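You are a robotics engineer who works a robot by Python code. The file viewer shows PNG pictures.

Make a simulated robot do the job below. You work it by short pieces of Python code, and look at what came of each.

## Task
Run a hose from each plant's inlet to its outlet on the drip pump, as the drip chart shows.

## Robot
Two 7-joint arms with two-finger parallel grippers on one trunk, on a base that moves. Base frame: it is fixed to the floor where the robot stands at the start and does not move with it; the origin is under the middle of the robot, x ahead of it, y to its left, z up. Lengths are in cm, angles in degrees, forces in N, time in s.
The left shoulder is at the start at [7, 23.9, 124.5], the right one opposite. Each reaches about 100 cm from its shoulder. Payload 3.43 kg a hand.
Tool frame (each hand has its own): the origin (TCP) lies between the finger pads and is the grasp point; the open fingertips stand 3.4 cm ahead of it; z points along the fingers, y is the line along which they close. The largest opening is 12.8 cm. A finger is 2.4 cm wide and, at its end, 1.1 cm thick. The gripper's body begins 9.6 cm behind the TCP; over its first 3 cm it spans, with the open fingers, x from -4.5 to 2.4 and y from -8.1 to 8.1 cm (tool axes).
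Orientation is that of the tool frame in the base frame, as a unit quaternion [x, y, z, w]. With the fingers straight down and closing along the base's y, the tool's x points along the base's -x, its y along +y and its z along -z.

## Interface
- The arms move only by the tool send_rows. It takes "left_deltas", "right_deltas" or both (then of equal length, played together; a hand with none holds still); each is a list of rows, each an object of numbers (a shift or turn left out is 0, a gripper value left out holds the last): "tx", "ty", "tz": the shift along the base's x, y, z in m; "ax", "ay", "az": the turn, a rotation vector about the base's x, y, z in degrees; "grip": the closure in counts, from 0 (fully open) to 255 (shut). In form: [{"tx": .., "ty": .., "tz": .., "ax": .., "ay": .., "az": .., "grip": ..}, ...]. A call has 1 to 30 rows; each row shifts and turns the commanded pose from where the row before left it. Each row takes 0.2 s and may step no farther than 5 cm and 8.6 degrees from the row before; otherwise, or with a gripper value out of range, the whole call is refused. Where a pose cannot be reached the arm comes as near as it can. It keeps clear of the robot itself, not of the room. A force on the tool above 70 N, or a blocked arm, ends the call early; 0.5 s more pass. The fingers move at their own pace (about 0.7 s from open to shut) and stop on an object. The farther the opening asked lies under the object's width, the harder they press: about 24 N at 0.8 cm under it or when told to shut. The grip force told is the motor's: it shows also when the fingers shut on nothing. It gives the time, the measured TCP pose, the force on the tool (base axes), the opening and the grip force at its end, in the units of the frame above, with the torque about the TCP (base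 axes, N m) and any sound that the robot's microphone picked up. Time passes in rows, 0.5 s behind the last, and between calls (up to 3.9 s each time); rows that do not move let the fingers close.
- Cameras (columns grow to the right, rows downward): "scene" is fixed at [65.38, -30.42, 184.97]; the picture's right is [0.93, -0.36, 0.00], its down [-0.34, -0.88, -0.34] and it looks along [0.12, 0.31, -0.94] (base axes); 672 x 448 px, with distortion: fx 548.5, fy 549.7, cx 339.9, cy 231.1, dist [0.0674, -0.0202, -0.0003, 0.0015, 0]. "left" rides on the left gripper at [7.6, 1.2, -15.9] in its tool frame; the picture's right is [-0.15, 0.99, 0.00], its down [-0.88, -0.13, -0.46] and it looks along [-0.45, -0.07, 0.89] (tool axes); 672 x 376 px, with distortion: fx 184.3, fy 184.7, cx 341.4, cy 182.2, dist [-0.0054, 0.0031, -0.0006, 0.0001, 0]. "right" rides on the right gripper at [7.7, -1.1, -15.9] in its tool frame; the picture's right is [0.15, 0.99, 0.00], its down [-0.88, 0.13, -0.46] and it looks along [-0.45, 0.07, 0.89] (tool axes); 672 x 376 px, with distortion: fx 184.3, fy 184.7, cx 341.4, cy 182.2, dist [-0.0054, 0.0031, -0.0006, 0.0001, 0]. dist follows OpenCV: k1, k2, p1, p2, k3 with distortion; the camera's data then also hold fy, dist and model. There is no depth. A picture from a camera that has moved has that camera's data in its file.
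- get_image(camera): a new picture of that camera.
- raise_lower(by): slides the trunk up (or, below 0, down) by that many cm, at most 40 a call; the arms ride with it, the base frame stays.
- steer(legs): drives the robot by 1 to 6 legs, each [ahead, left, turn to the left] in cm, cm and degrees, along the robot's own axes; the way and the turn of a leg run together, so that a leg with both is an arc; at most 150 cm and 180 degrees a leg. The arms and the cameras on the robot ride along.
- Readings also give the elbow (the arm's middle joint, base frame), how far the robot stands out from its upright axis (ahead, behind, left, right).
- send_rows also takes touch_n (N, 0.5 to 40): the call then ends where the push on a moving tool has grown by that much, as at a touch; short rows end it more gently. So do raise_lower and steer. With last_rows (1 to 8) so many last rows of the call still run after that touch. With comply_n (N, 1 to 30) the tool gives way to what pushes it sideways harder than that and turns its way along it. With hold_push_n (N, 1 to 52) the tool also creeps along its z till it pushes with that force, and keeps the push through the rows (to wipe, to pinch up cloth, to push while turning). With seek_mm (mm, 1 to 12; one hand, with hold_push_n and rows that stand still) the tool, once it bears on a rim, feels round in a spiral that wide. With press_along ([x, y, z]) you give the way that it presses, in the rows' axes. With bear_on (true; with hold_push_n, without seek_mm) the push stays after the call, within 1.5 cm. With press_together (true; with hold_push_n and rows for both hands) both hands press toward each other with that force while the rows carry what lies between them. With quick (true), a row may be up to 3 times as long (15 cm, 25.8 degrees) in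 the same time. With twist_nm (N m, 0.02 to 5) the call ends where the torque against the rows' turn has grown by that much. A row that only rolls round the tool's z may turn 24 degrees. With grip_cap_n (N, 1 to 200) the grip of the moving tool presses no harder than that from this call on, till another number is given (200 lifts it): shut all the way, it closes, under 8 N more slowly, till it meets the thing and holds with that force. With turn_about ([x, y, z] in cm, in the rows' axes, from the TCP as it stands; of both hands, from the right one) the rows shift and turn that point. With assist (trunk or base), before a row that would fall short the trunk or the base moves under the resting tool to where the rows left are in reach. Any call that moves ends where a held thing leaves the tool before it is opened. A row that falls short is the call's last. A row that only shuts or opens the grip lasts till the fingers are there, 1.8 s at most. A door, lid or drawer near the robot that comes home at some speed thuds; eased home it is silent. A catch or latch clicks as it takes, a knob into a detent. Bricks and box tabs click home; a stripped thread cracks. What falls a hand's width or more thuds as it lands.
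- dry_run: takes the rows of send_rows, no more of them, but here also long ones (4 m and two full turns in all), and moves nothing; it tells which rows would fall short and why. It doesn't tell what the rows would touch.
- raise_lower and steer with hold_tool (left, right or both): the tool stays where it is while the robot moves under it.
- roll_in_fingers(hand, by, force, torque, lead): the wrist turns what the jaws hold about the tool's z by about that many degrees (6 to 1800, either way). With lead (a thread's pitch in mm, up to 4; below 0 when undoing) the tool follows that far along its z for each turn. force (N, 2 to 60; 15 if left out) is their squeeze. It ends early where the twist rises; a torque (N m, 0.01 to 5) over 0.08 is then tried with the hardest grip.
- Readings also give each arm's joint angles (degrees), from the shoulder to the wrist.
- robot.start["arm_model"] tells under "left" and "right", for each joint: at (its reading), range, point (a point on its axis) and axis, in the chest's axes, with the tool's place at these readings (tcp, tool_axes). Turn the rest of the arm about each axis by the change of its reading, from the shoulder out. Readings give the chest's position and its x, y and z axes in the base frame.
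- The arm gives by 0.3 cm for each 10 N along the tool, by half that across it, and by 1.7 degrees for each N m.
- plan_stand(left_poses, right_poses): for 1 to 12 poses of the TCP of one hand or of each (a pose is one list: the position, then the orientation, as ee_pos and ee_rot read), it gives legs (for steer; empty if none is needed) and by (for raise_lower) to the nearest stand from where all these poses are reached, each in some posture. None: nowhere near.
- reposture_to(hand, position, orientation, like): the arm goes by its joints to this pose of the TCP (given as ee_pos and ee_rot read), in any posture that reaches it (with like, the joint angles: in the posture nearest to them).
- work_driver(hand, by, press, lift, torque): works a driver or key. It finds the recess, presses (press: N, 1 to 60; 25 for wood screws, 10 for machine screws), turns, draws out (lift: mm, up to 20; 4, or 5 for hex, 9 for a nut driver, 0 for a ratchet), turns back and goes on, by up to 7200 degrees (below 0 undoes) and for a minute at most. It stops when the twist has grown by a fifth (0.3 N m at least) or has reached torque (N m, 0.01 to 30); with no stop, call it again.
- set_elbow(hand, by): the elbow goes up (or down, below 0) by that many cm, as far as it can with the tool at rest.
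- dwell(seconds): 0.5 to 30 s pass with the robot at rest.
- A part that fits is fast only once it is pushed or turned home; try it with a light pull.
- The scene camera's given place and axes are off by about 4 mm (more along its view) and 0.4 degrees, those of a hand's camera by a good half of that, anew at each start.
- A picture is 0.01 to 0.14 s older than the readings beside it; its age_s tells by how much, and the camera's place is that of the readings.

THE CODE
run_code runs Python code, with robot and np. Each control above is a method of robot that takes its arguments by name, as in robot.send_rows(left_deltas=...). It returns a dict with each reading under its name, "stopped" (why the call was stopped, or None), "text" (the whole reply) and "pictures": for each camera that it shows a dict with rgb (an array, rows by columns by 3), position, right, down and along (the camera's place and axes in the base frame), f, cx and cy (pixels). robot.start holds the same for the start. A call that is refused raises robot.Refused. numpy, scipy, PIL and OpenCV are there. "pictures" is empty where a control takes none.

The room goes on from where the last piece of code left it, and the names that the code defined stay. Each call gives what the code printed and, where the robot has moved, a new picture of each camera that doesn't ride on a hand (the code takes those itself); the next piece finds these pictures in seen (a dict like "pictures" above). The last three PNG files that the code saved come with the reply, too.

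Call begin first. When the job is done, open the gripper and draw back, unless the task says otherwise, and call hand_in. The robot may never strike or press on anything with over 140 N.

Request:
begin()

```text
The code runs in /workdir/runs/start0.
time_s: 0.0
left_ee_pos: [65.27, 31.21, 126.52]
left_ee_rot: [-0.001, 1.0, 0.0, 0.001]
left_force: [0.0, -0.2, -0.5]
left_ft_torque: [-0.03, 0.01, 0.0]
left_width: 12.76
left_grip_force: 0.1
left_joint angles: [110.2, 40.5, -82.7, 78.7, -78.2, 112.6, -138.3]
left_elbow: [39.31, 49.27, 136.72]
right_ee_pos: [49.82, -15.64, 122.07]
right_ee_rot: [0.0, 1.0, -0.001, 0.0]
right_force: [-0.1, 0.8, 0.0]
right_ft_torque: [-0.02, -0.02, 0.01]
right_width: 12.78
right_grip_force: 0.0
right_joint angles: [110.6, 37.2, -81.6, 113.4, -66.4, 101.9, -100.1]
right_elbow: [40.78, -47.24, 137.56]
trunk travel left (down, up): [-72.5, 21.5]
robot x, y, heading: [-0.08, 0.33, 0.2]
stands out: [70.9, 29.9, 57.1, 54.5]
chest position: [0.46, 0.1, 124.38]
chest axes: [[1.0, 0.0, -0.0043], [0.0, 1.0, -0.0004], [0.0043, 0.0004, 1.0]]
at 0 s; pictures: scene
```

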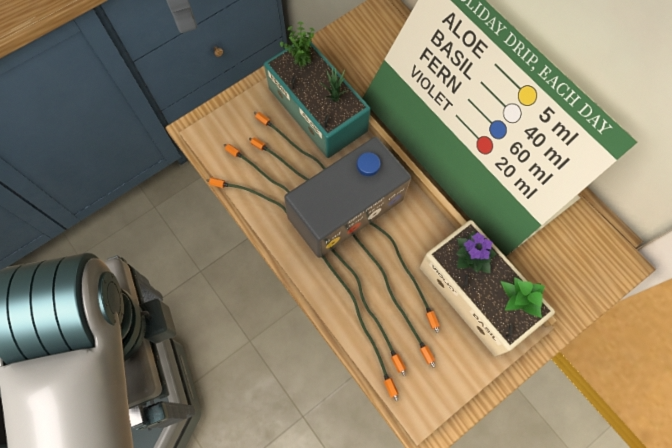

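```python
from PIL import Image
import cv2, json
print(robot.start.keys())
def save(p,name,scale=2,crop=None):
    im=Image.fromarray(np.asarray(p['rgb']).astype(np.uint8))
    if crop: im=im.crop(crop)
    im=im.resize((int(im.width*scale),int(im.height*scale)),Image.LANCZOS)
    im.save(name)
pics={}
for c in ['scene','left','right']:
    r=robot.get_image(camera=c)
    p=r['pictures'][c]; pics[c]=p
    print(c,{k:v for k,v in p.items() if k!='rgb'})
    save(p,c+'.png',2.5)
print(robot.start['arm_model'])
```

```text
dict_keys(['stopped', 'text', 'time_s', 'left_ee_pos', 'left_ee_rot', 'left_force', 'left_ft_torque', 'left_width', 'left_grip_force', 'left_joint angles', 'left_elbow', 'right_ee_pos', 'right_ee_rot', 'right_force', 'right_ft_torque', 'right_width', 'right_grip_force', 'right_joint angles', 'right_elbow', 'trunk travel left (down, up)', 'robot x, y, heading', 'stands out', 'chest position', 'chest axes', 'pictures', 'arm_model'])
scene {'position': array([ 65.38, -30.42, 184.97]), 'right': array([ 0.9319, -0.3627,  0.    ]), 'down': array([-0.3414, -0.8773, -0.3373]), 'along': array([ 0.1223,  0.3143, -0.9414]), 'f': 548.5, 'cx': 339.9, 'cy': 231.1, 'fy': 549.7, 'dist': array([ 0.0674, -0.0202, -0.0003,  0.0015,  0.    ]), 'model': 'radial', 'age_s': 0.042}
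left {'position': array([ 57.48,  32.37, 142.47]), 'right': array([ 0.1456,  0.9893, -0.0018]), 'down': array([ 0.8809, -0.1288,  0.4554]), 'along': array([ 0.4503, -0.0678, -0.8903]), 'f': 184.3, 'cx': 341.4, 'cy': 182.2, 'fy': 184.7, 'dist': array([-0.0054,  0.0031, -0.0006,  0.0001,  0.    ]), 'model': 'radial', 'age_s': 0.049}
right {'position': array([ 42.25, -16.71, 137.96]), 'right': array([-1.454e-01,  9.894e-01,  6.000e-04]), 'down': array([0.8817, 0.1293, 0.4538]), 'along': array([ 0.4489,  0.0666, -0.8911]), 'f': 184.3, 'cx': 341.4, 'cy': 182.2, 'fy': 184.7, 'dist': array([-0.0054,  0.0031, -0.0006,  0.0001,  0.    ]), 'model': 'radial', 'age_s': 0.044}
{'left': {'at': [110.2, 40.48, -82.67, 78.74, -78.19, 112.6, -138.31], 'range': [[-66.0, 170.0], [-23.0, 147.0], [-147.0, 147.0], [2.0, 144.0], [-164.0, 164.0], [-115.0, 115.0], [-172.0, 172.0]], 'point': [[6.46, 16.29, 0.07], [6.46, 23.9, 0.07], [15.62, 32.24, 3.49], [38.82, 49.24, 12.59], [48.15, 45.2, 17.42], [63.87, 31.16, 26.33], [63.92, 31.16, 20.83]], 'axis': [[0.0, -1.0, -0.0004], [-0.3493, -0.0003, 0.937], [-0.7127, -0.6491, -0.266], [0.4241, -0.0967, -0.9004], [-0.6871, 0.6133, -0.3895], [0.6642, 0.7476, 0.0053], [-0.0078, -0.0002, 1.0]], 'slides': [False, False, False, False, False, False, False], 'tcp': [64.06, 31.17, 2.73], 'tool_axes': [[-1.0, -0.0012, -0.0078], [-0.0012, 1.0, 0.0002], [0.0078, 0.0002, -1.0]]}, 'right': {'at': [110.56, 37.23, -81.63, 113.43, -66.42, 101.89, -100.07], 'range': [[-66.0, 170.0], [-23.0, 147.0], [-147.0, 147.0], [2.0, 144.0], [-164.0, 164.0], [-115.0, 115.0], [-172.0, 172.0]], 'point': [[6.46, -16.37, 0.06], [6.46, -23.99, 0.06], [16.03, -31.77, 3.69], [40.01, -47.34, 13.3], [44.73, -37.76, 16.84], [48.62, -15.71, 21.6], [48.66, -15.71, 16.1]], 'axis': [[0.0, -1.0, -0.0004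], [0.3552, 0.0003, -0.9348], [0.7443, -0.6051, 0.2826], [-0.4338, -0.1162, 0.8935], [0.17, 0.9633, 0.2078], [-0.9845, 0.1754, -0.0074], [0.0076, 0.0005, -1.0]], 'slides': [False, False, False, False, False, False, False], 'tcp': [48.8, -15.7, -2.0], 'tool_axes': [[-1.0, 0.0006, -0.0076], [0.0006, 1.0, 0.0005], [0.0076, 0.0005, -1.0]]}}
at 0 s; pictures: scene.png, left.png, right.png
```

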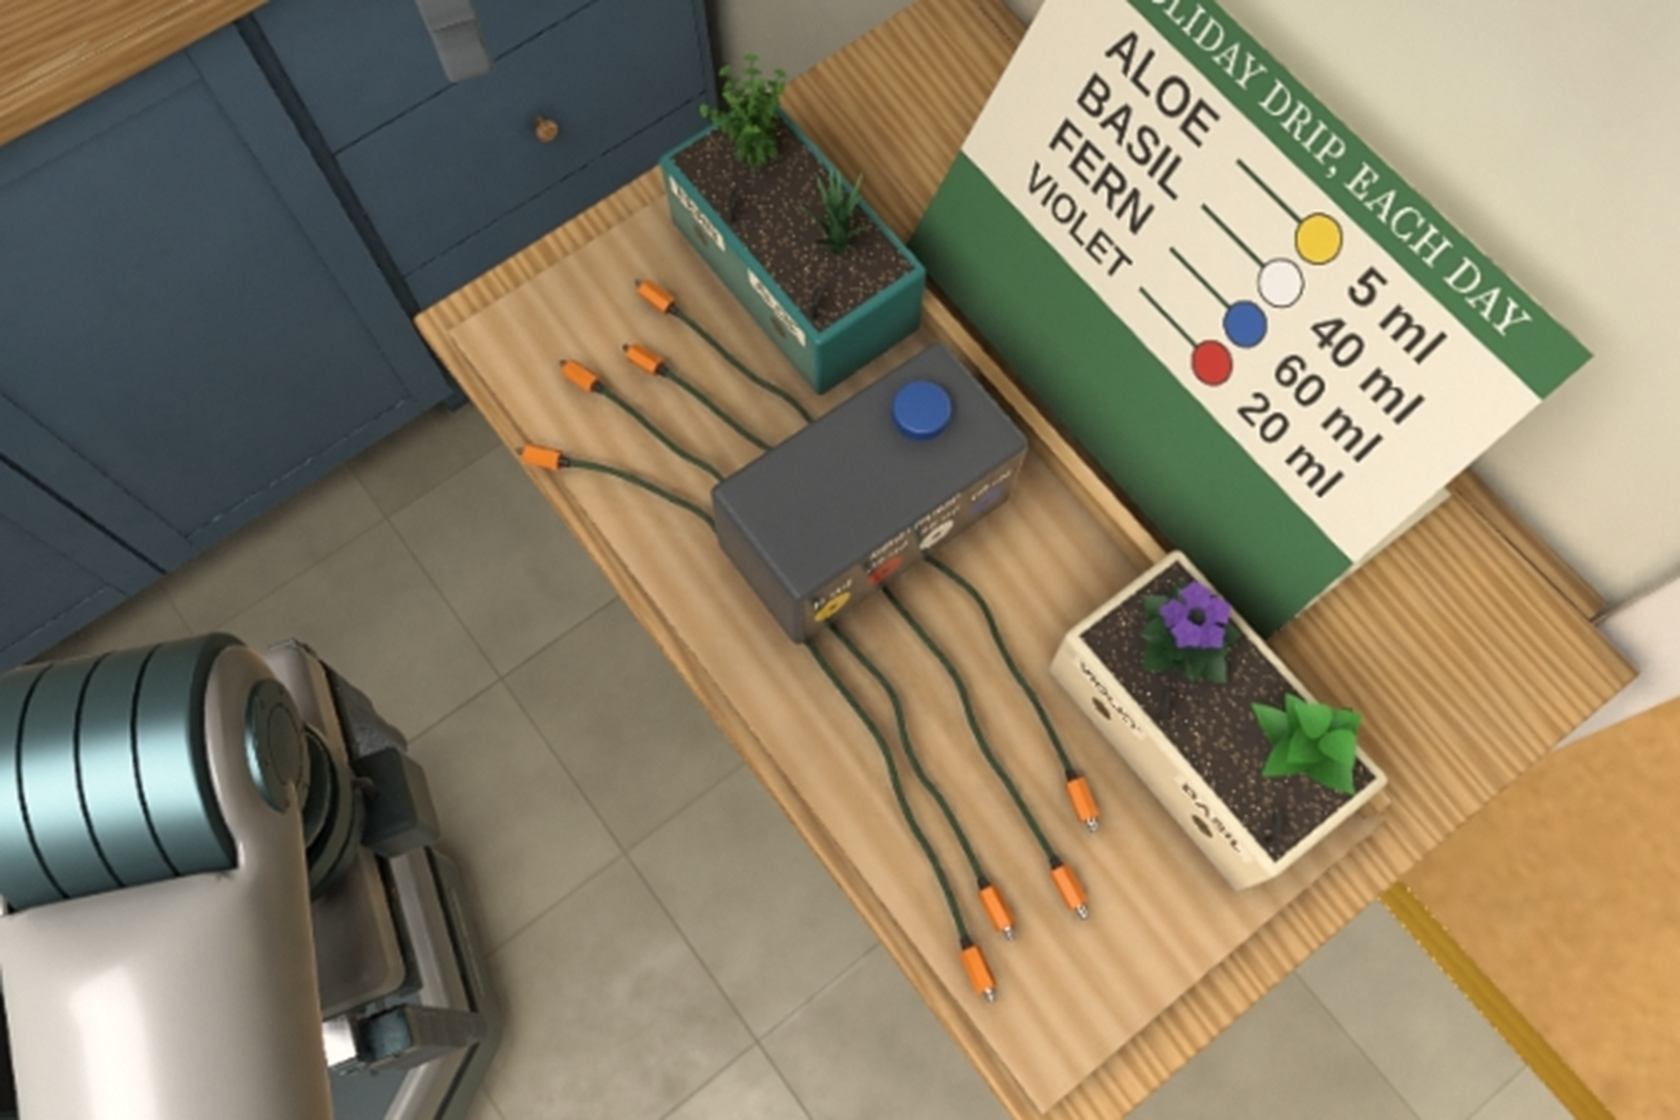

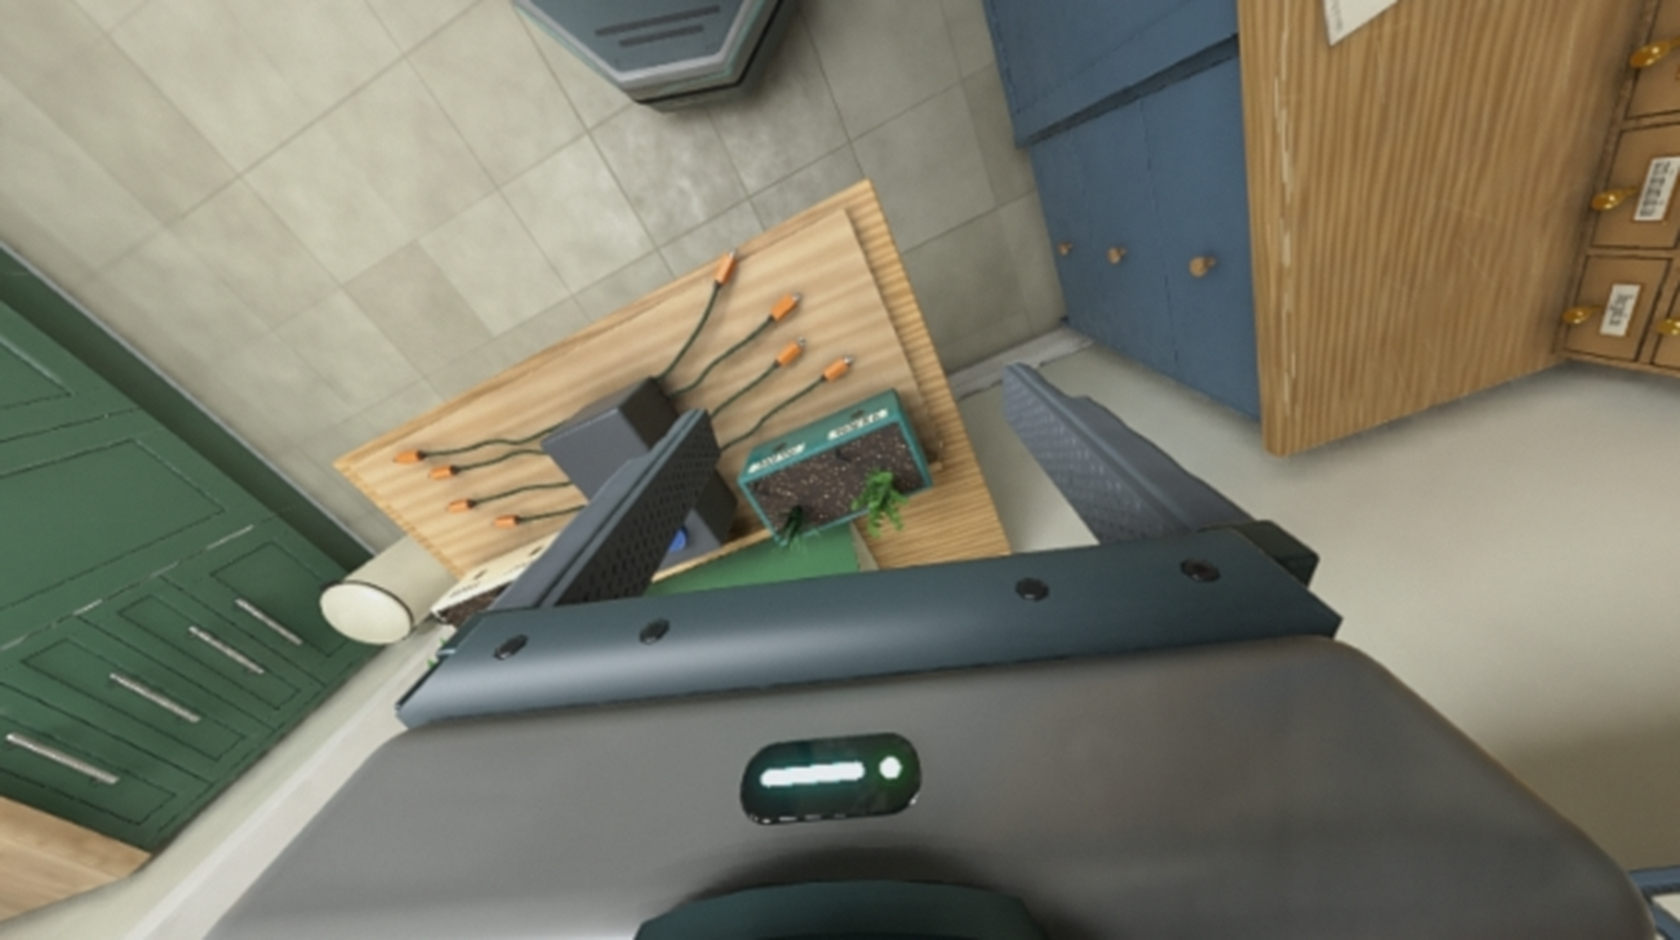

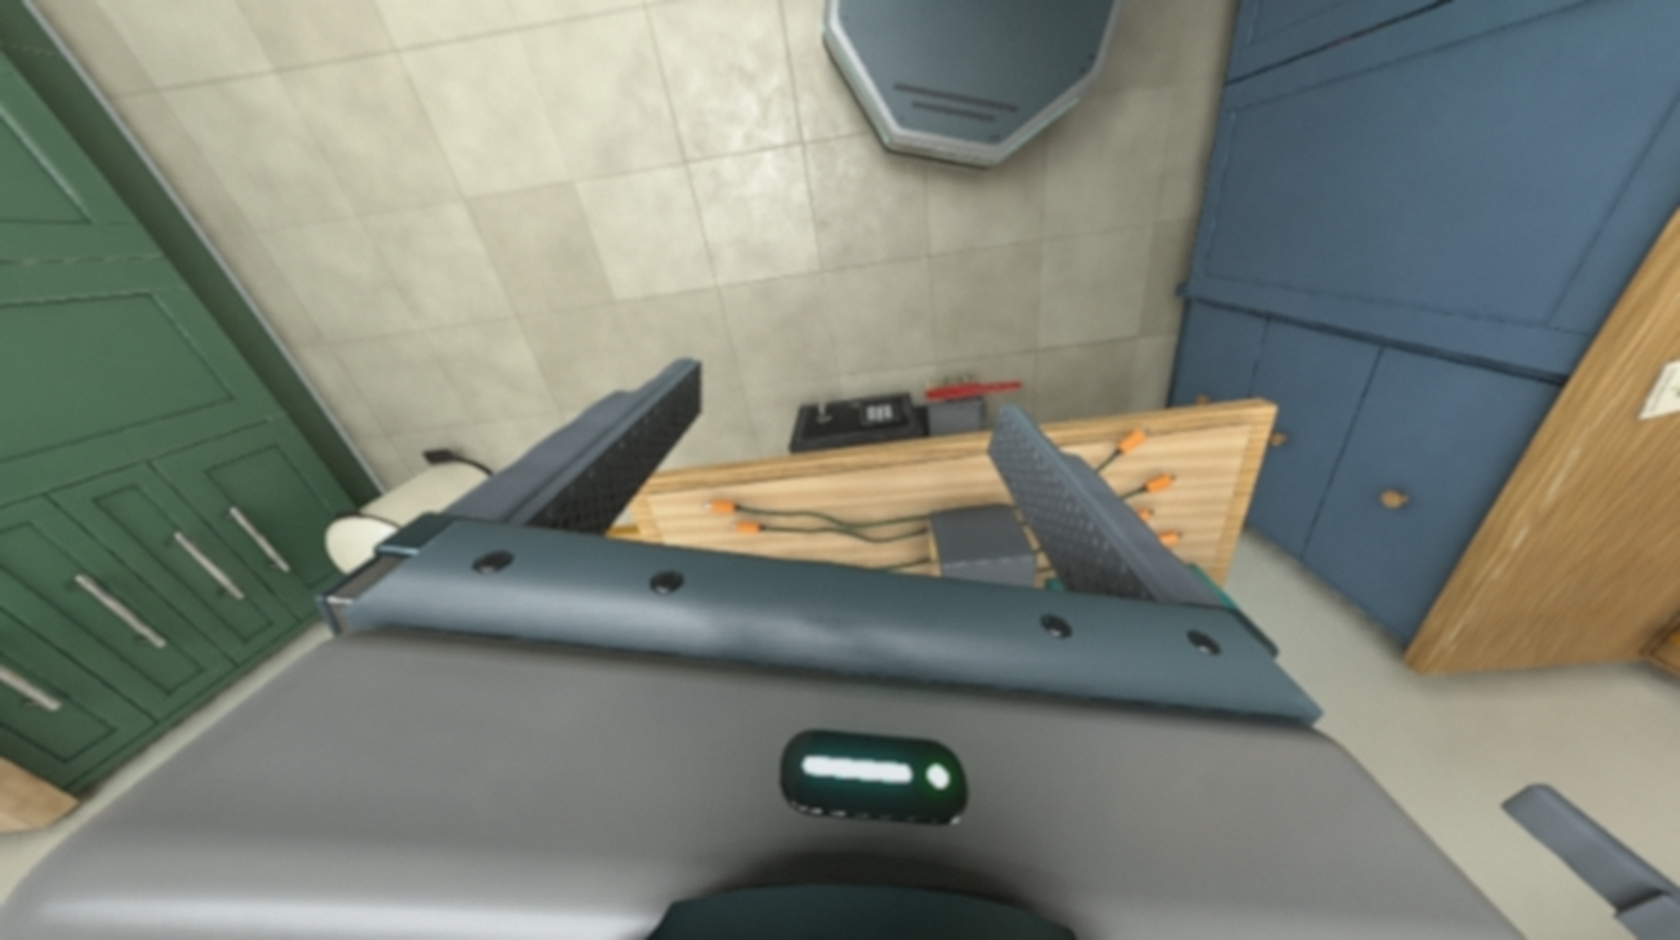

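```python
from scipy.spatial.transform import Rotation as Rot
def K(p): return np.array([[p['f'],0,p['cx']],[0,p.get('fy',p['f']),p['cy']],[0,0,1.]])
def ray(p,uv):
    x=cv2.undistortPoints(np.array(uv,float).reshape(1,1,2),K(p),np.array(p['dist'],float)).ravel()
    d=x[0]*np.array(p['right'])+x[1]*np.array(p['down'])+np.array(p['along'])
    return np.array(p['position'],float), d/np.linalg.norm(d)
def proj(p,X):
    X=np.atleast_2d(np.array(X,float))-p['position']
    Xc=np.stack([X@p['right'],X@p['down'],X@p['along']],1)
    uv,_=cv2.projectPoints(Xc,np.zeros(3),np.zeros(3),K(p),np.array(p['dist'],float))
    return uv.reshape(-1,2).squeeze()
def onz(p,uv,z):
    o,d=ray(p,uv); return o+d*(z-o[2])/d[2]
def tri(obs):
    A=np.zeros((3,3));b=np.zeros(3);R=[]
    for p,uv in obs:
        o,d=ray(p,uv);M=np.eye(3)-np.outer(d,d);A+=M;b+=M@o;R.append((o,M))
    X=np.linalg.solve(A,b)
    return X,[round(float(np.linalg.norm(M@(X-o))),2) for o,M in R]
np.set_printoptions(precision=2,suppress=True,linewidth=150)
def u(x,y,s=2.5): return ((x+.5)/s-.5,(y+.5)/s-.5)
S,L,R=pics['scene'],pics['left'],pics['right']
for n,s,l,r in [('L1',(541,457),(724,268),(1131,441)),('L2',(579,375),(783,307),(1158,484)),('L3',(643,359),(790,353),None),('L4',(655,296),(835,369),(1168,538)),
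   ('R1',(978,970),(408,457),(722,508)),('R2',(995,908),(442,472),(747,527)),('R3',(1069,888),(459,505),None),('R4',(1082,799),(507,521),None),
   ('tablecorner',(417,318),(868,180),(1275,402)),('boardcorner',(450,330),(845,208),(1249,425)),('pumpFL top',(714,487),(619,408),None),('pumpFR top',(797,600),(543,441),None),('tealFL',(662,160),(899,413),None),('tealFR',(818,340),(740,482),None)]:
    obs=[(S,u(*s)),(L,u(*l))]+([(R,u(*r))] if r else [])
    print(n,*tri(obs))
save(S,'a.png',6,(270,130,430,280))
save(S,'b.png',6,(240,20,400,170))
save(S,'c.png',6,(400,210,570,370))
```

```text
L1 [59.69 18.16 90.55] [0.45, 0.2, 0.37]
L2 [64.43 23.49 90.88] [0.47, 0.16, 0.4]
L3 [69.32 23.23 91.45] [0.15, 0.15]
L4 [71.9  28.01 90.97] [0.31, 0.25, 0.3]
R1 [ 75.54 -27.78  90.65] [0.3, 0.12, 0.37]
R2 [ 78.12 -24.63  90.6 ] [0.39, 0.16, 0.45]
R3 [ 83.23 -24.85  90.9 ] [0.05, 0.05]
R4 [ 86.55 -19.74  90.9 ] [0.03, 0.03]
tablecorner [53.78 34.4  88.05] [0.55, 0.37, 0.43]
boardcorner [56.16 31.59 89.48] [0.49, 0.12, 0.41]
pumpFL top [ 70.21   7.21 100.38] [0.02, 0.02]
pumpFR top [72.65 -2.14 99.92] [0.03, 0.03]
tealFL [75.45 34.28 98.63] [0.03, 0.03]
tealFR [81.   16.08 98.53] [0.03, 0.03]
at 0 s; pictures: a.png, b.png, c.png
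```

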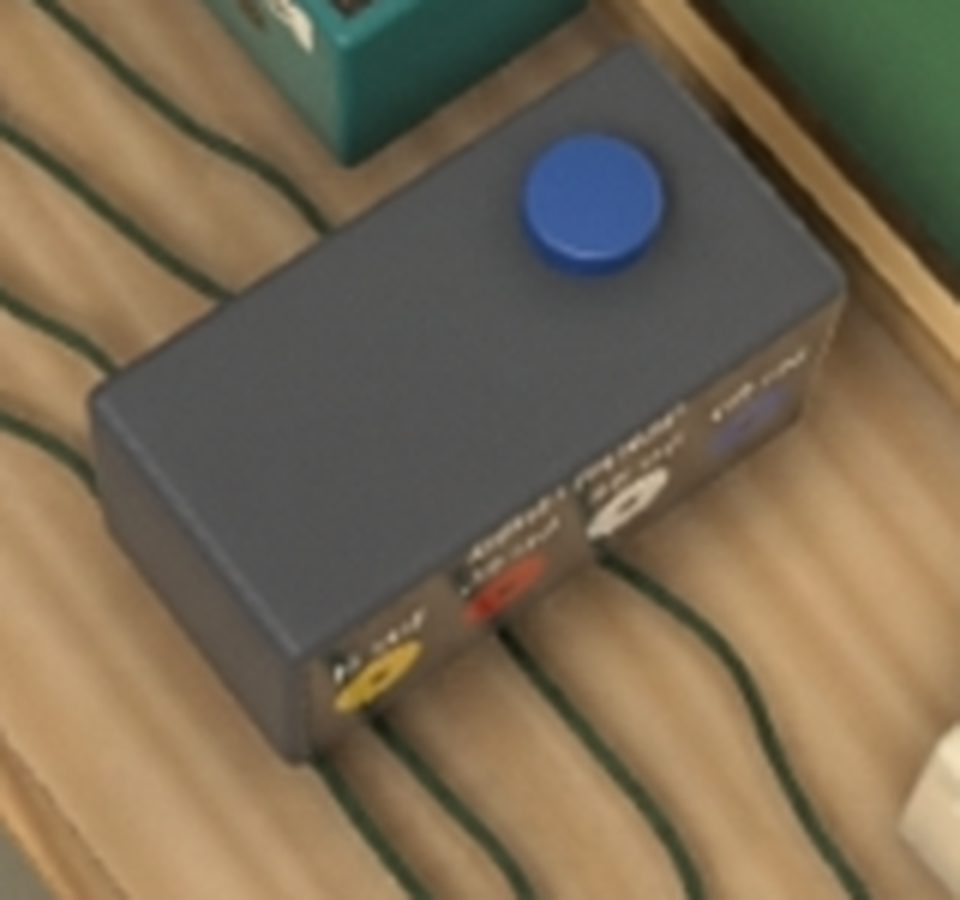

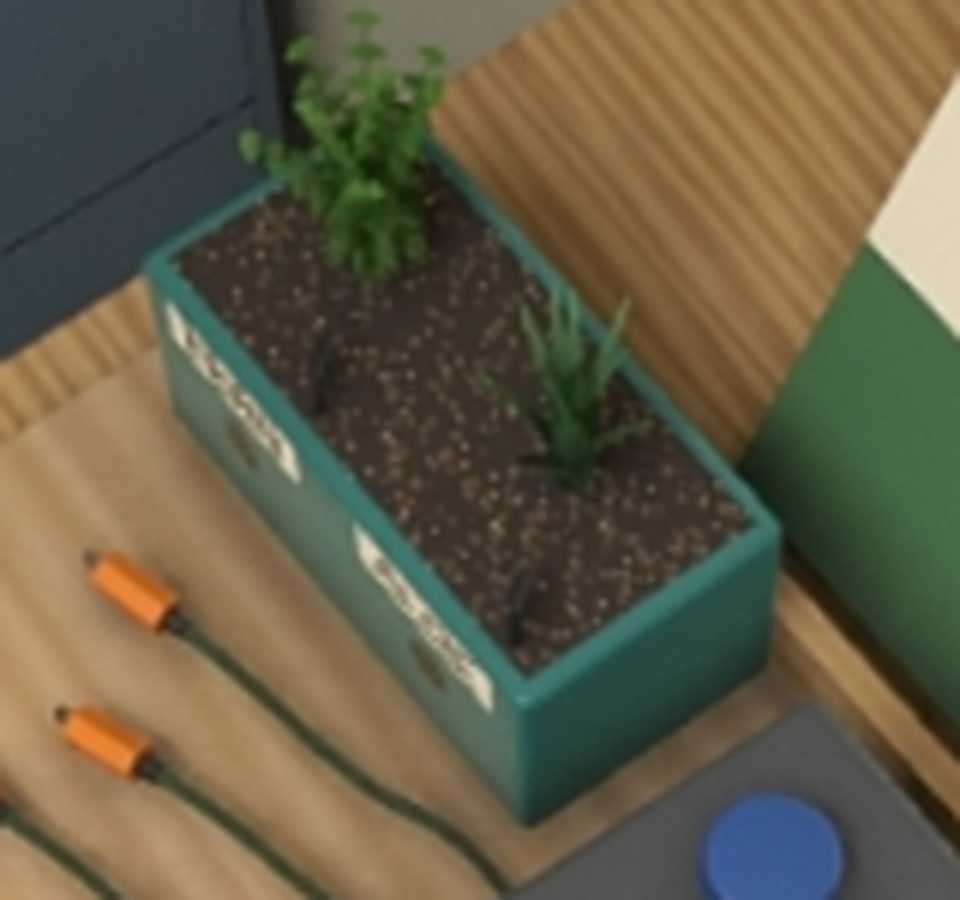

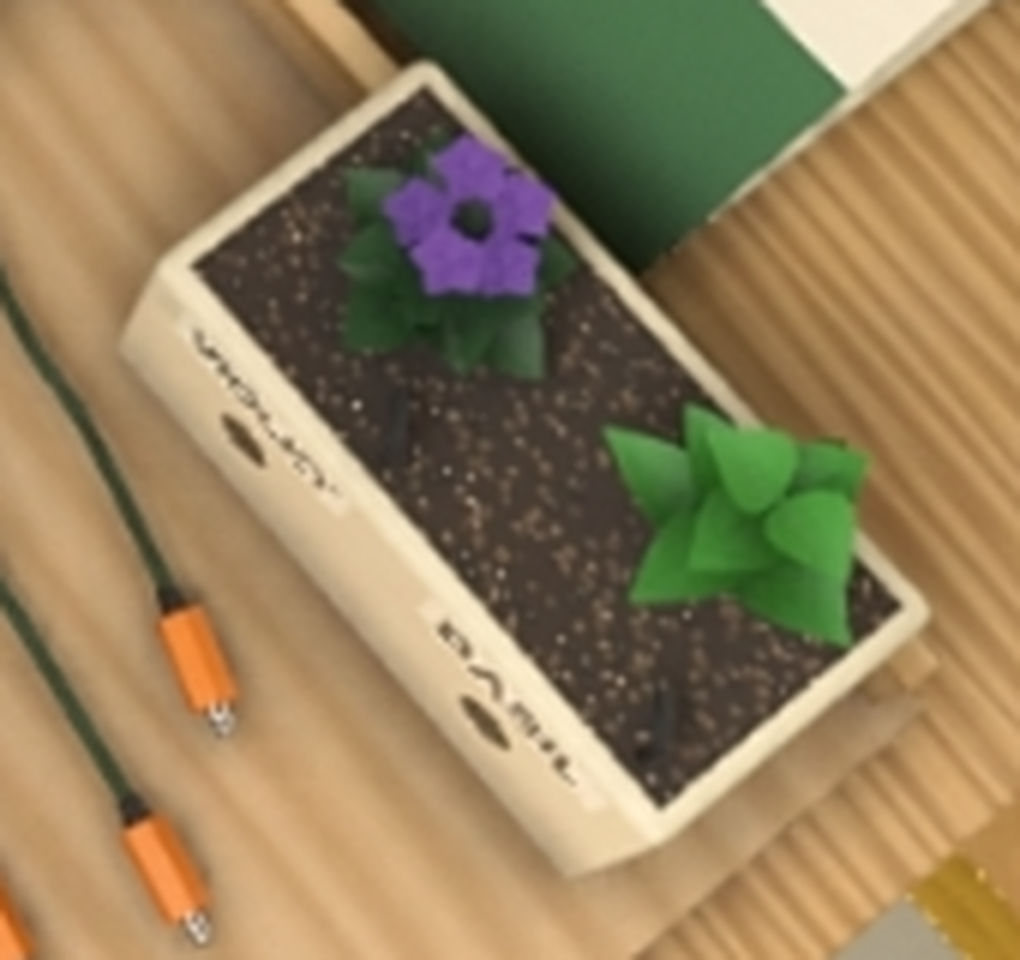

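```python
st=dict(robot.start)
def upd(r):
    global st
    for k,v in r.items():
        if k not in('pictures',): st[k]=v
    return r
def pose(h): return np.array(st[h+'_ee_pos'],float), Rot.from_quat(st[h+'_ee_rot'])
def mkrows(p0,R0,p1,R1,step=3.0,astep=6.0,grip=None,nmin=1):
    d=(np.array(p1,float)-p0); rv=(R1*R0.inv()).as_rotvec(degrees=True)
    n=int(max(nmin,np.ceil(np.linalg.norm(d)/step),np.ceil(np.linalg.norm(rv)/astep)))
    rows=[]
    for i in range(n):
        r=dict(tx=d[0]/n/100,ty=d[1]/n/100,tz=d[2]/n/100,ax=rv[0]/n,ay=rv[1]/n,az=rv[2]/n)
        r={k:float(v) for k,v in r.items()}
        if grip is not None: r['grip']=int(grip)
        rows.append(r)
    return rows
def brief(h,r=None):
    r=r or st
    print(h,'pos',np.array(r[h+'_ee_pos']),'F',r[h+'_force'],'w',r[h+'_width'],'gf',r[h+'_grip_force'],'J',r[h+'_joint angles'],'stopped',r.get('stopped'))
def goto(h,p1,R1=None,step=3.0,astep=6.0,grip=None,verbose=True,**kw):
    p0,R0=pose(h)
    if R1 is None: R1=R0
    rows=mkrows(p0,R0,p1,R1,step,astep,grip)
    for i in range(0,len(rows),30):
        r=upd(robot.send_rows(**{h+'_deltas':rows[i:i+30]},**kw))
        if r['stopped']: break
    if verbose:
        brief(h,r); p,Rr=pose(h); print('   err',p-np.array(p1),round(np.degrees((Rr*R1.inv()).magnitude()),2))
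    return r
def dry(h,ps):
    p0,R0=pose(h);rows=[]
    for p1,R1 in ps:
        rows+=mkrows(p0,R0,p1,R1,step=10,astep=20);p0,R0=np.array(p1,float),R1
    r=robot.dry_run(**{h+'_deltas':rows}); print(r['text']); return r
def ori(z,x):
    z=np.array(z,float);z/=np.linalg.norm(z);x=np.array(x,float);x-=z*(x@z);x/=np.linalg.norm(x)
    return Rot.from_matrix(np.stack([x,np.cross(z,x),z],1))
def snap(c,name=None,scale=2.5,flip=False):
    r=robot.get_image(camera=c); p=r['pictures'][c]
    if name: save(p,name,scale)
    return p
TH=np.radians(17); A=np.array([np.cos(TH),np.sin(TH),0]); B=np.array([-np.sin(TH),np.cos(TH),0]); Z=np.array([0,0,1.])
def ab(X): X=np.array(X,float); return np.array([X@A,X@B,X[2]])
def W(a,b,z): return a*A+b*B+z*Z
def tilt(hd,t):
    # heading hd (deg from A) that the fingers lean toward, t deg from vertical; camera behind
    h=np.cos(np.radians(hd))*A+np.sin(np.radians(hd))*B
    z=-Z*np.cos(np.radians(t))+h*np.sin(np.radians(t))
    return ori(z,-h*np.cos(np.radians(t))-Z*np.sin(np.radians(t)))
for n,uv,z in [('pump top FL',(714,487),100.2),('FR',(797,600),100.2),('BR',(1027,440),100.2),('BL',(940,343),100.2),('teal FL',(662,160),98.6),('teal FR',(818,340),98.6),('teal BR',(925,266),98.6),
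  ('cream FL',(1066,638),98.6),('cream FR',(1277,872),98.6),('cream BR',(1388,780),98.6),('cream BL',(1180,550),98.6),('board FL',(450,330),89.5),('board FR',(1045,1112),89.5),('board BR',(1385,815),89.5),('chart bottom R',(1268,640),88),('chart top R',(1592,355),120)]:
    print(n,ab(onz(S,u(*uv),z)))
print('counter',tri([(L,u(1275,455)),(R,u(1415,668))]))
print('chart corner',tri([(L,u(858,565)),(S,u(905,245))]))
dry('left',[(W(70,8,113),tilt(-70,15))])
dry('right',[(W(68,-40,113),tilt(70,15))])
```

```text
pump top FL [ 69.27 -13.56 100.2 ]
FR [ 68.77 -23.37 100.2 ]
BR [ 88.03 -23.95 100.2 ]
BL [ 88.12 -14.55 100.2 ]
teal FL [82.22 10.75 98.6 ]
teal FR [82.11 -8.35 98.6 ]
teal BR [91.9  -8.39 98.6 ]
cream FL [ 81.34 -35.94  98.6 ]
cream FR [ 81.53 -55.21  98.6 ]
cream BR [ 90.98 -55.36  98.6 ]
cream BL [ 91.4  -36.01  98.6 ]
board FL [62.91 14.37 89.5 ]
board FR [ 62.09 -57.64  89.5 ]
board BR [ 92.99 -57.69  89.5 ]
chart bottom R [ 96.23 -43.67  88.  ]
chart top R [106.14 -44.21 120.  ]
counter (array([94.57, 85.92, 85.4 ]), [0.08, 0.08])
chart corner (array([93.13, 25.43, 95.79]), [3.3, 3.3])
left hand would fall short: row 3 (row 3: joint 7 at its end (1 is at the shoulder); short by 3.0 cm and 12.0 degrees; another posture of the arm reaches the last pose; with assist the robot looks for a place from which the rows are in reach)
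right hand would fall short: row 3, 4, 5 (row 3: joint 7 at its end (1 is at the shoulder); short by 0.6 cm and 2.0 degrees; another posture of the arm reaches the last pose; with assist the robot looks for a place from which the rows are in reach)
at 0 s; pictures: scene
```

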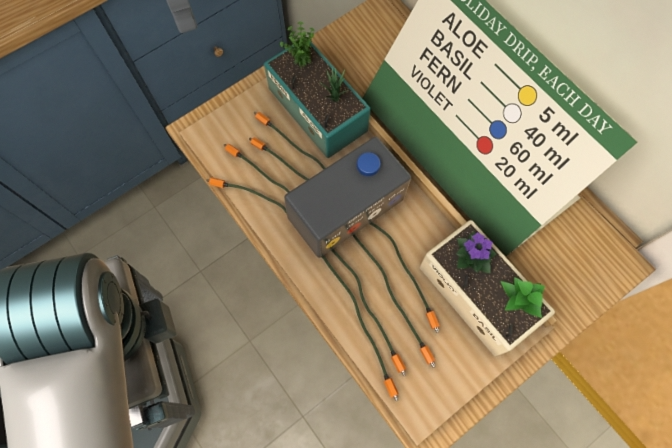

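```python
r=upd(robot.steer(legs=[[18,-15.5,0],[0,0,16.8]]))
print(r['text'])
for h in ['left','right']: print(h,ab(pose(h)[0]))
L1=snap('left','left.png');R1=snap('right','right.png')
```

```text
time_s: 2.9
left_ee_pos: [71.71, 33.15, 126.63]
left_ee_rot: [-0.146, 0.989, 0.0, -0.001]
left_force: [0.4, -0.5, 0.6]
left_ft_torque: [0.03, 0.04, 0.01]
left_width: 12.76
left_grip_force: 0.0
left_joint angles: [110.2, 40.4, -82.7, 78.6, -78.2, 112.6, -138.4]
left_elbow: [41.76, 43.17, 136.75]
right_ee_pos: [70.51, -16.31, 121.87]
right_ee_rot: [-0.145, 0.989, 0.0, 0.0]
right_force: [-0.1, -0.4, 0.9]
right_ft_torque: [0.01, 0.01, -0.04]
right_width: 12.78
right_grip_force: 0.0
right_joint angles: [110.6, 37.2, -81.6, 113.3, -66.4, 102.0, -100.1]
right_elbow: [70.81, -49.25, 137.71]
trunk travel left (down, up): [-72.5, 21.5]
robot x, y, heading: [18.14, -15.6, 16.4]
stands out: [71.0, 29.9, 56.9, 54.7]
chest position: [18.78, -15.31, 124.36]
chest axes: [[0.9579, 0.2871, -0.0046], [-0.2871, 0.9579, 0.0008], [0.0046, 0.0005, 1.0]]
left [ 78.27  10.74 126.63]
right [ 62.66 -36.21 121.87]
at 3 s; pictures: scene, left.png, right.png
```

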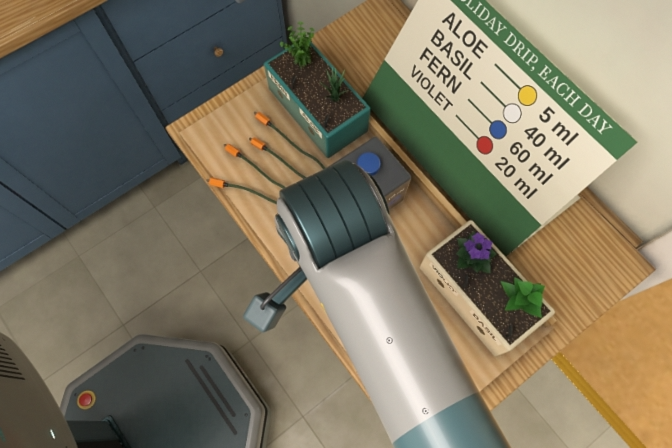

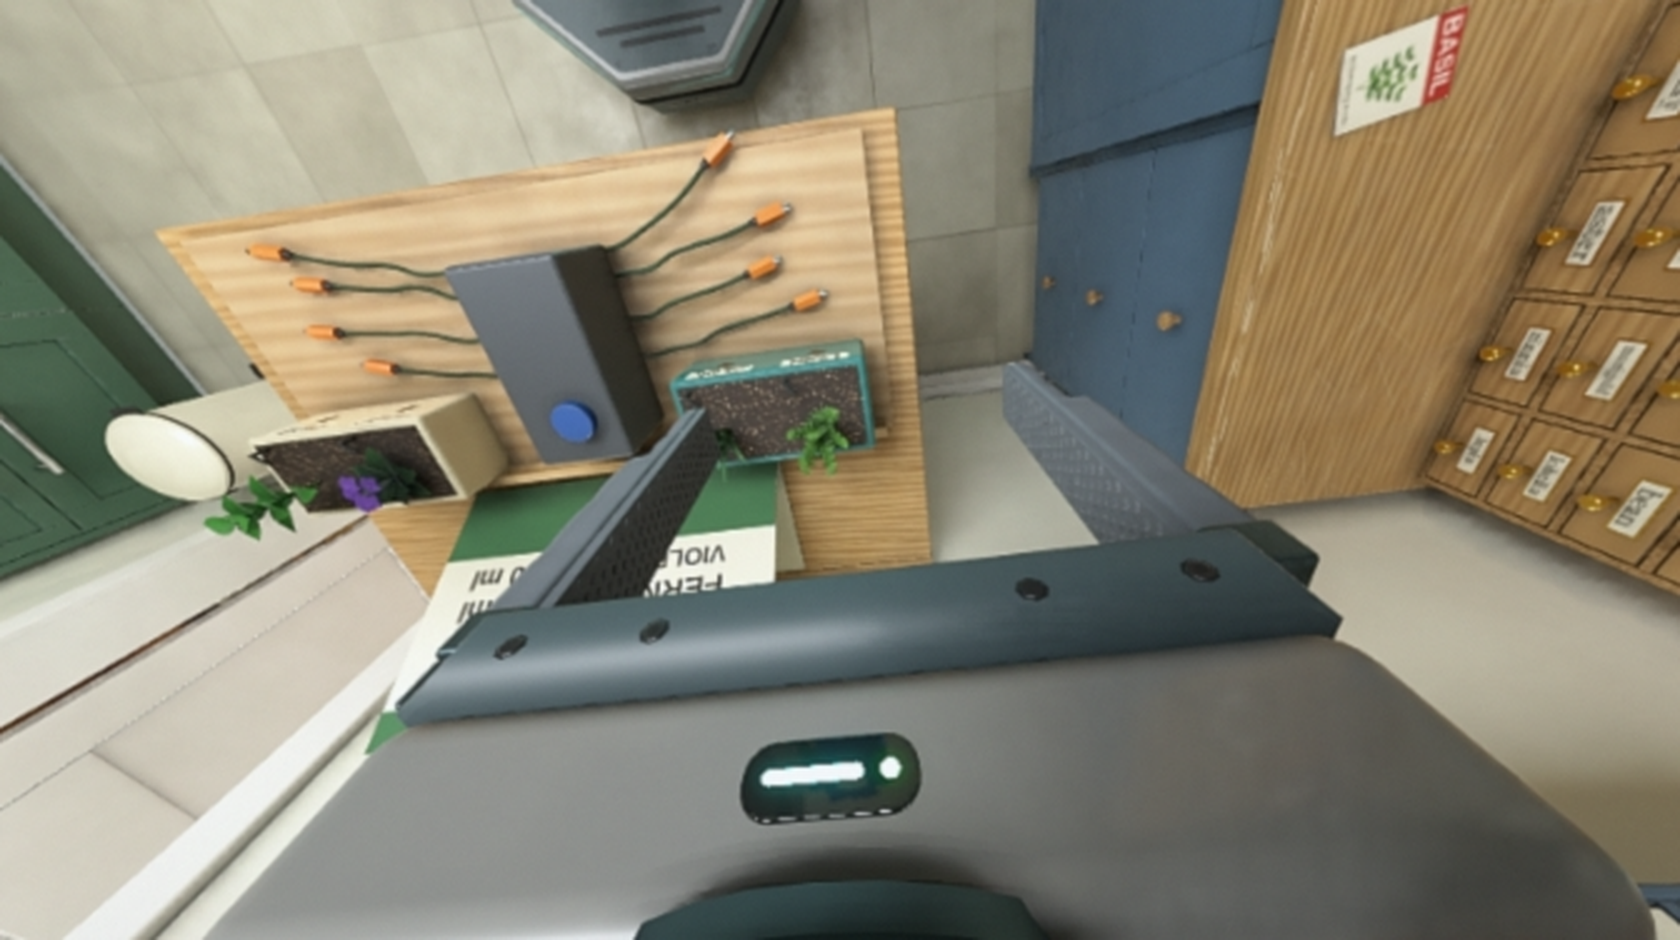

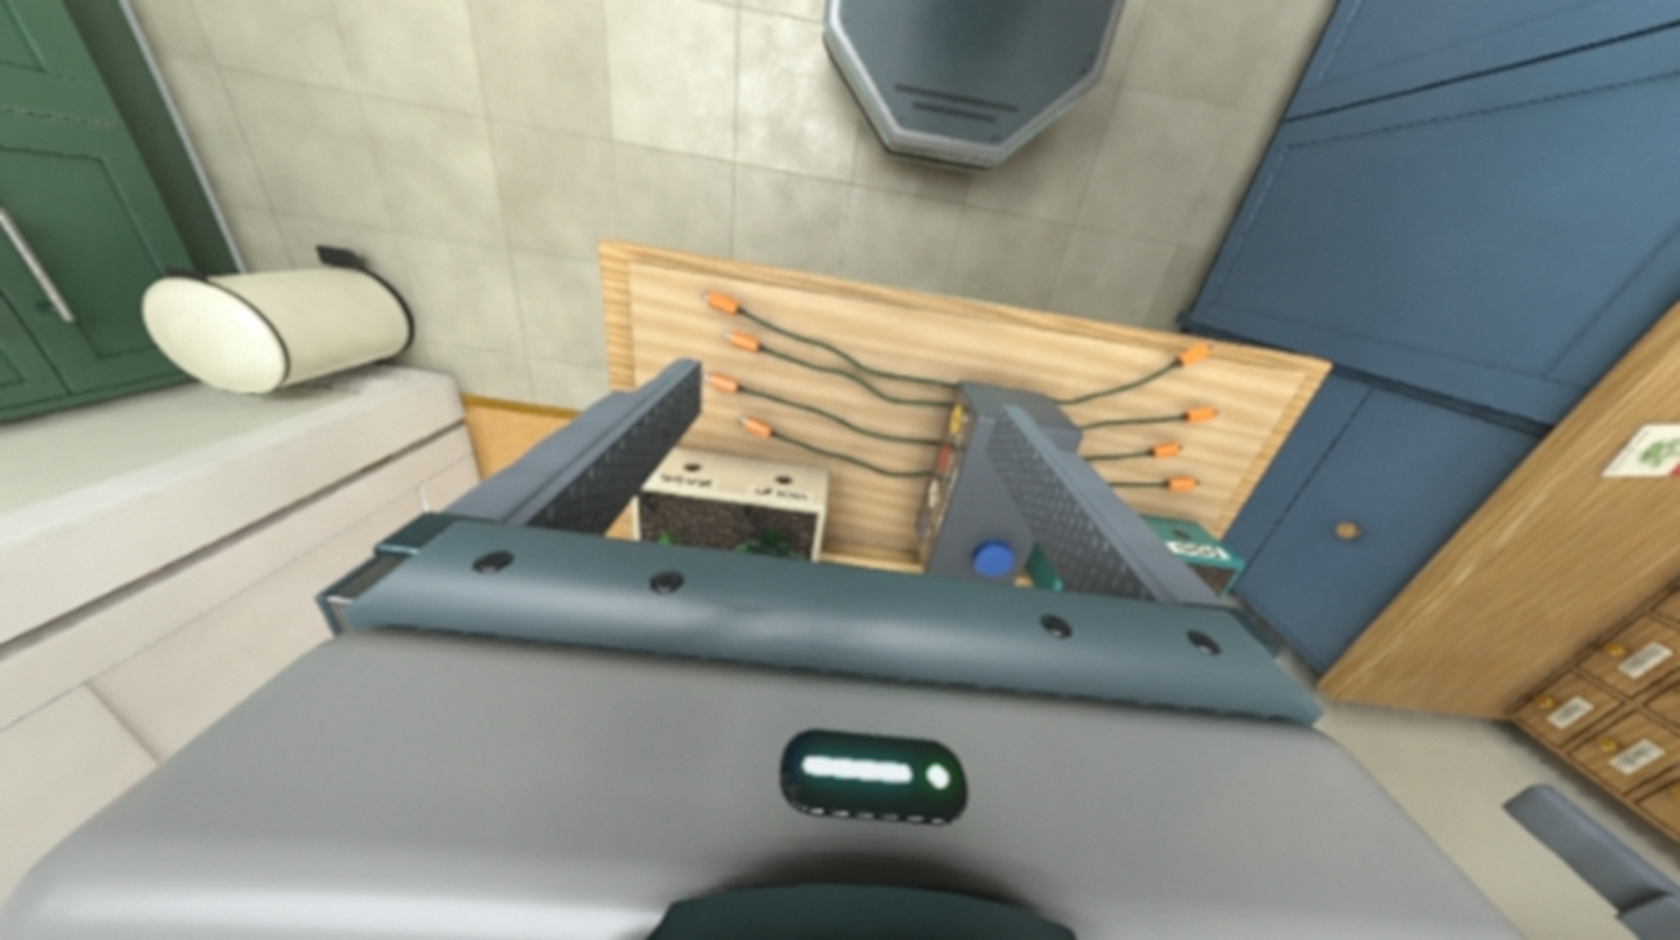

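```python
dry('left',[(W(60,2,110),tilt(0,20)),(W(61,-6,97),tilt(-20,45))])
dry('left',[(W(60,2,110),tilt(0,20)),(W(65,-5,97),tilt(-45,45))])
dry('left',[(W(60,2,110),tilt(0,20)),(W(70,-3,98),tilt(-80,45))])
dry('right',[(W(62,-40,110),tilt(20,20)),(W(68,-35,98),tilt(60,45))])
dry('right',[(W(62,-40,110),tilt(20,20)),(W(71,-35,98),tilt(80,45))])
```

```text
left hand would fall short: row 4, 5 (row 4: joint 4 at its end (1 is at the shoulder); short by 5.3 cm and 11.0 degrees; the last pose is in reach with the trunk moved by 10.0 cm; with assist the robot looks for a place from which the rows are in reach)
left hand would fall short: row 5 (row 5: joint 4 at its end (1 is at the shoulder); short by 4.3 cm and 15.0 degrees; another posture of the arm reaches the last pose; with assist the robot looks for a place from which the rows are in reach)
left hand would fall short: row 7, 8 (row 7: joint 7 at its end (1 is at the shoulder); short by 1.0 cm and 5.0 degrees; another posture of the arm reaches the last pose; with assist the robot looks for a place from which the rows are in reach)
every row is in reach
right hand would fall short: row 5, 6 (row 5: joint 7 at its end (1 is at the shoulder); short by 1.3 cm and 5.0 degrees; another posture of the arm reaches the last pose; with assist the robot looks for a place from which the rows are in reach)
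at 3 s; pictures: scene
```

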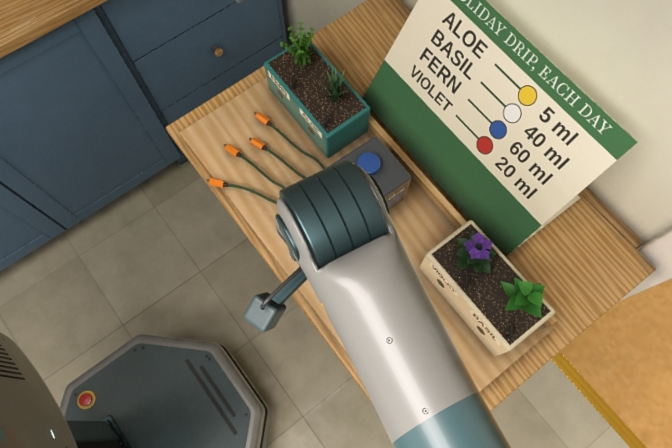

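```python
goto('right',W(62,-40,110),tilt(20,20));goto('right',W(68,-35,98),tilt(60,45))
r=dry('left',[(W(64,2,110),tilt(-20,20)),(W(69,-3,99),tilt(-62,45))])
if 'every row' in r['text']:
    goto('left',W(64,2,110),tilt(-20,20));goto('left',W(69,-3,99),tilt(-62,45))
L2=snap('left');R2=snap('right')
def savef(p,name,scale=2.5,crop=None):
    im=Image.fromarray(np.asarray(p['rgb']).astype(np.uint8))
    if crop: im=im.crop(crop)
    im=im.resize((int(im.width*scale),int(im.height*scale)),Image.LANCZOS).rotate(180)
    im.save(name)
savef(L2,'left.png',4,(130,40,550,270));savef(R2,'right.png',4,(130,40,550,270))
```

```text
right pos [ 70.91 -20.15 110.26] F [0.5, -0.2, 0.2] w 12.78 gf 0.0 J [97.8, 51.7, -82.9, 137.2, -95.4, 87.2, -114.1] stopped None
   err [-0.08 -0.02  0.26] 0.09
right pos [ 75.11 -13.57  98.  ] F [-0.4, 0.4, -0.1] w 12.78 gf 0.1 J [74.4, 59.1, -88.4, 127.0, -112.6, 40.9, -167.5] stopped None
   err [-0.15  0.02  0.  ] 0.07
every row is in reach
left pos [ 60.44  20.68 109.95] F [1.3, -0.4, -0.5] w 12.76 gf 0.0 J [101.0, 55.8, -89.2, 134.3, -95.8, 82.4, -120.0] stopped None
   err [-0.18  0.06 -0.05] 0.35
left pos [66.94 17.39 98.99] F [-0.9, -0.7, -0.4] w 12.76 gf 0.1 J [100.3, 58.9, -120.5, 124.0, -104.6, 24.0, -171.7] stopped None
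   err [ 0.08  0.09 -0.01] 0.44
at 13 s; pictures: scene, left.png, right.png
```

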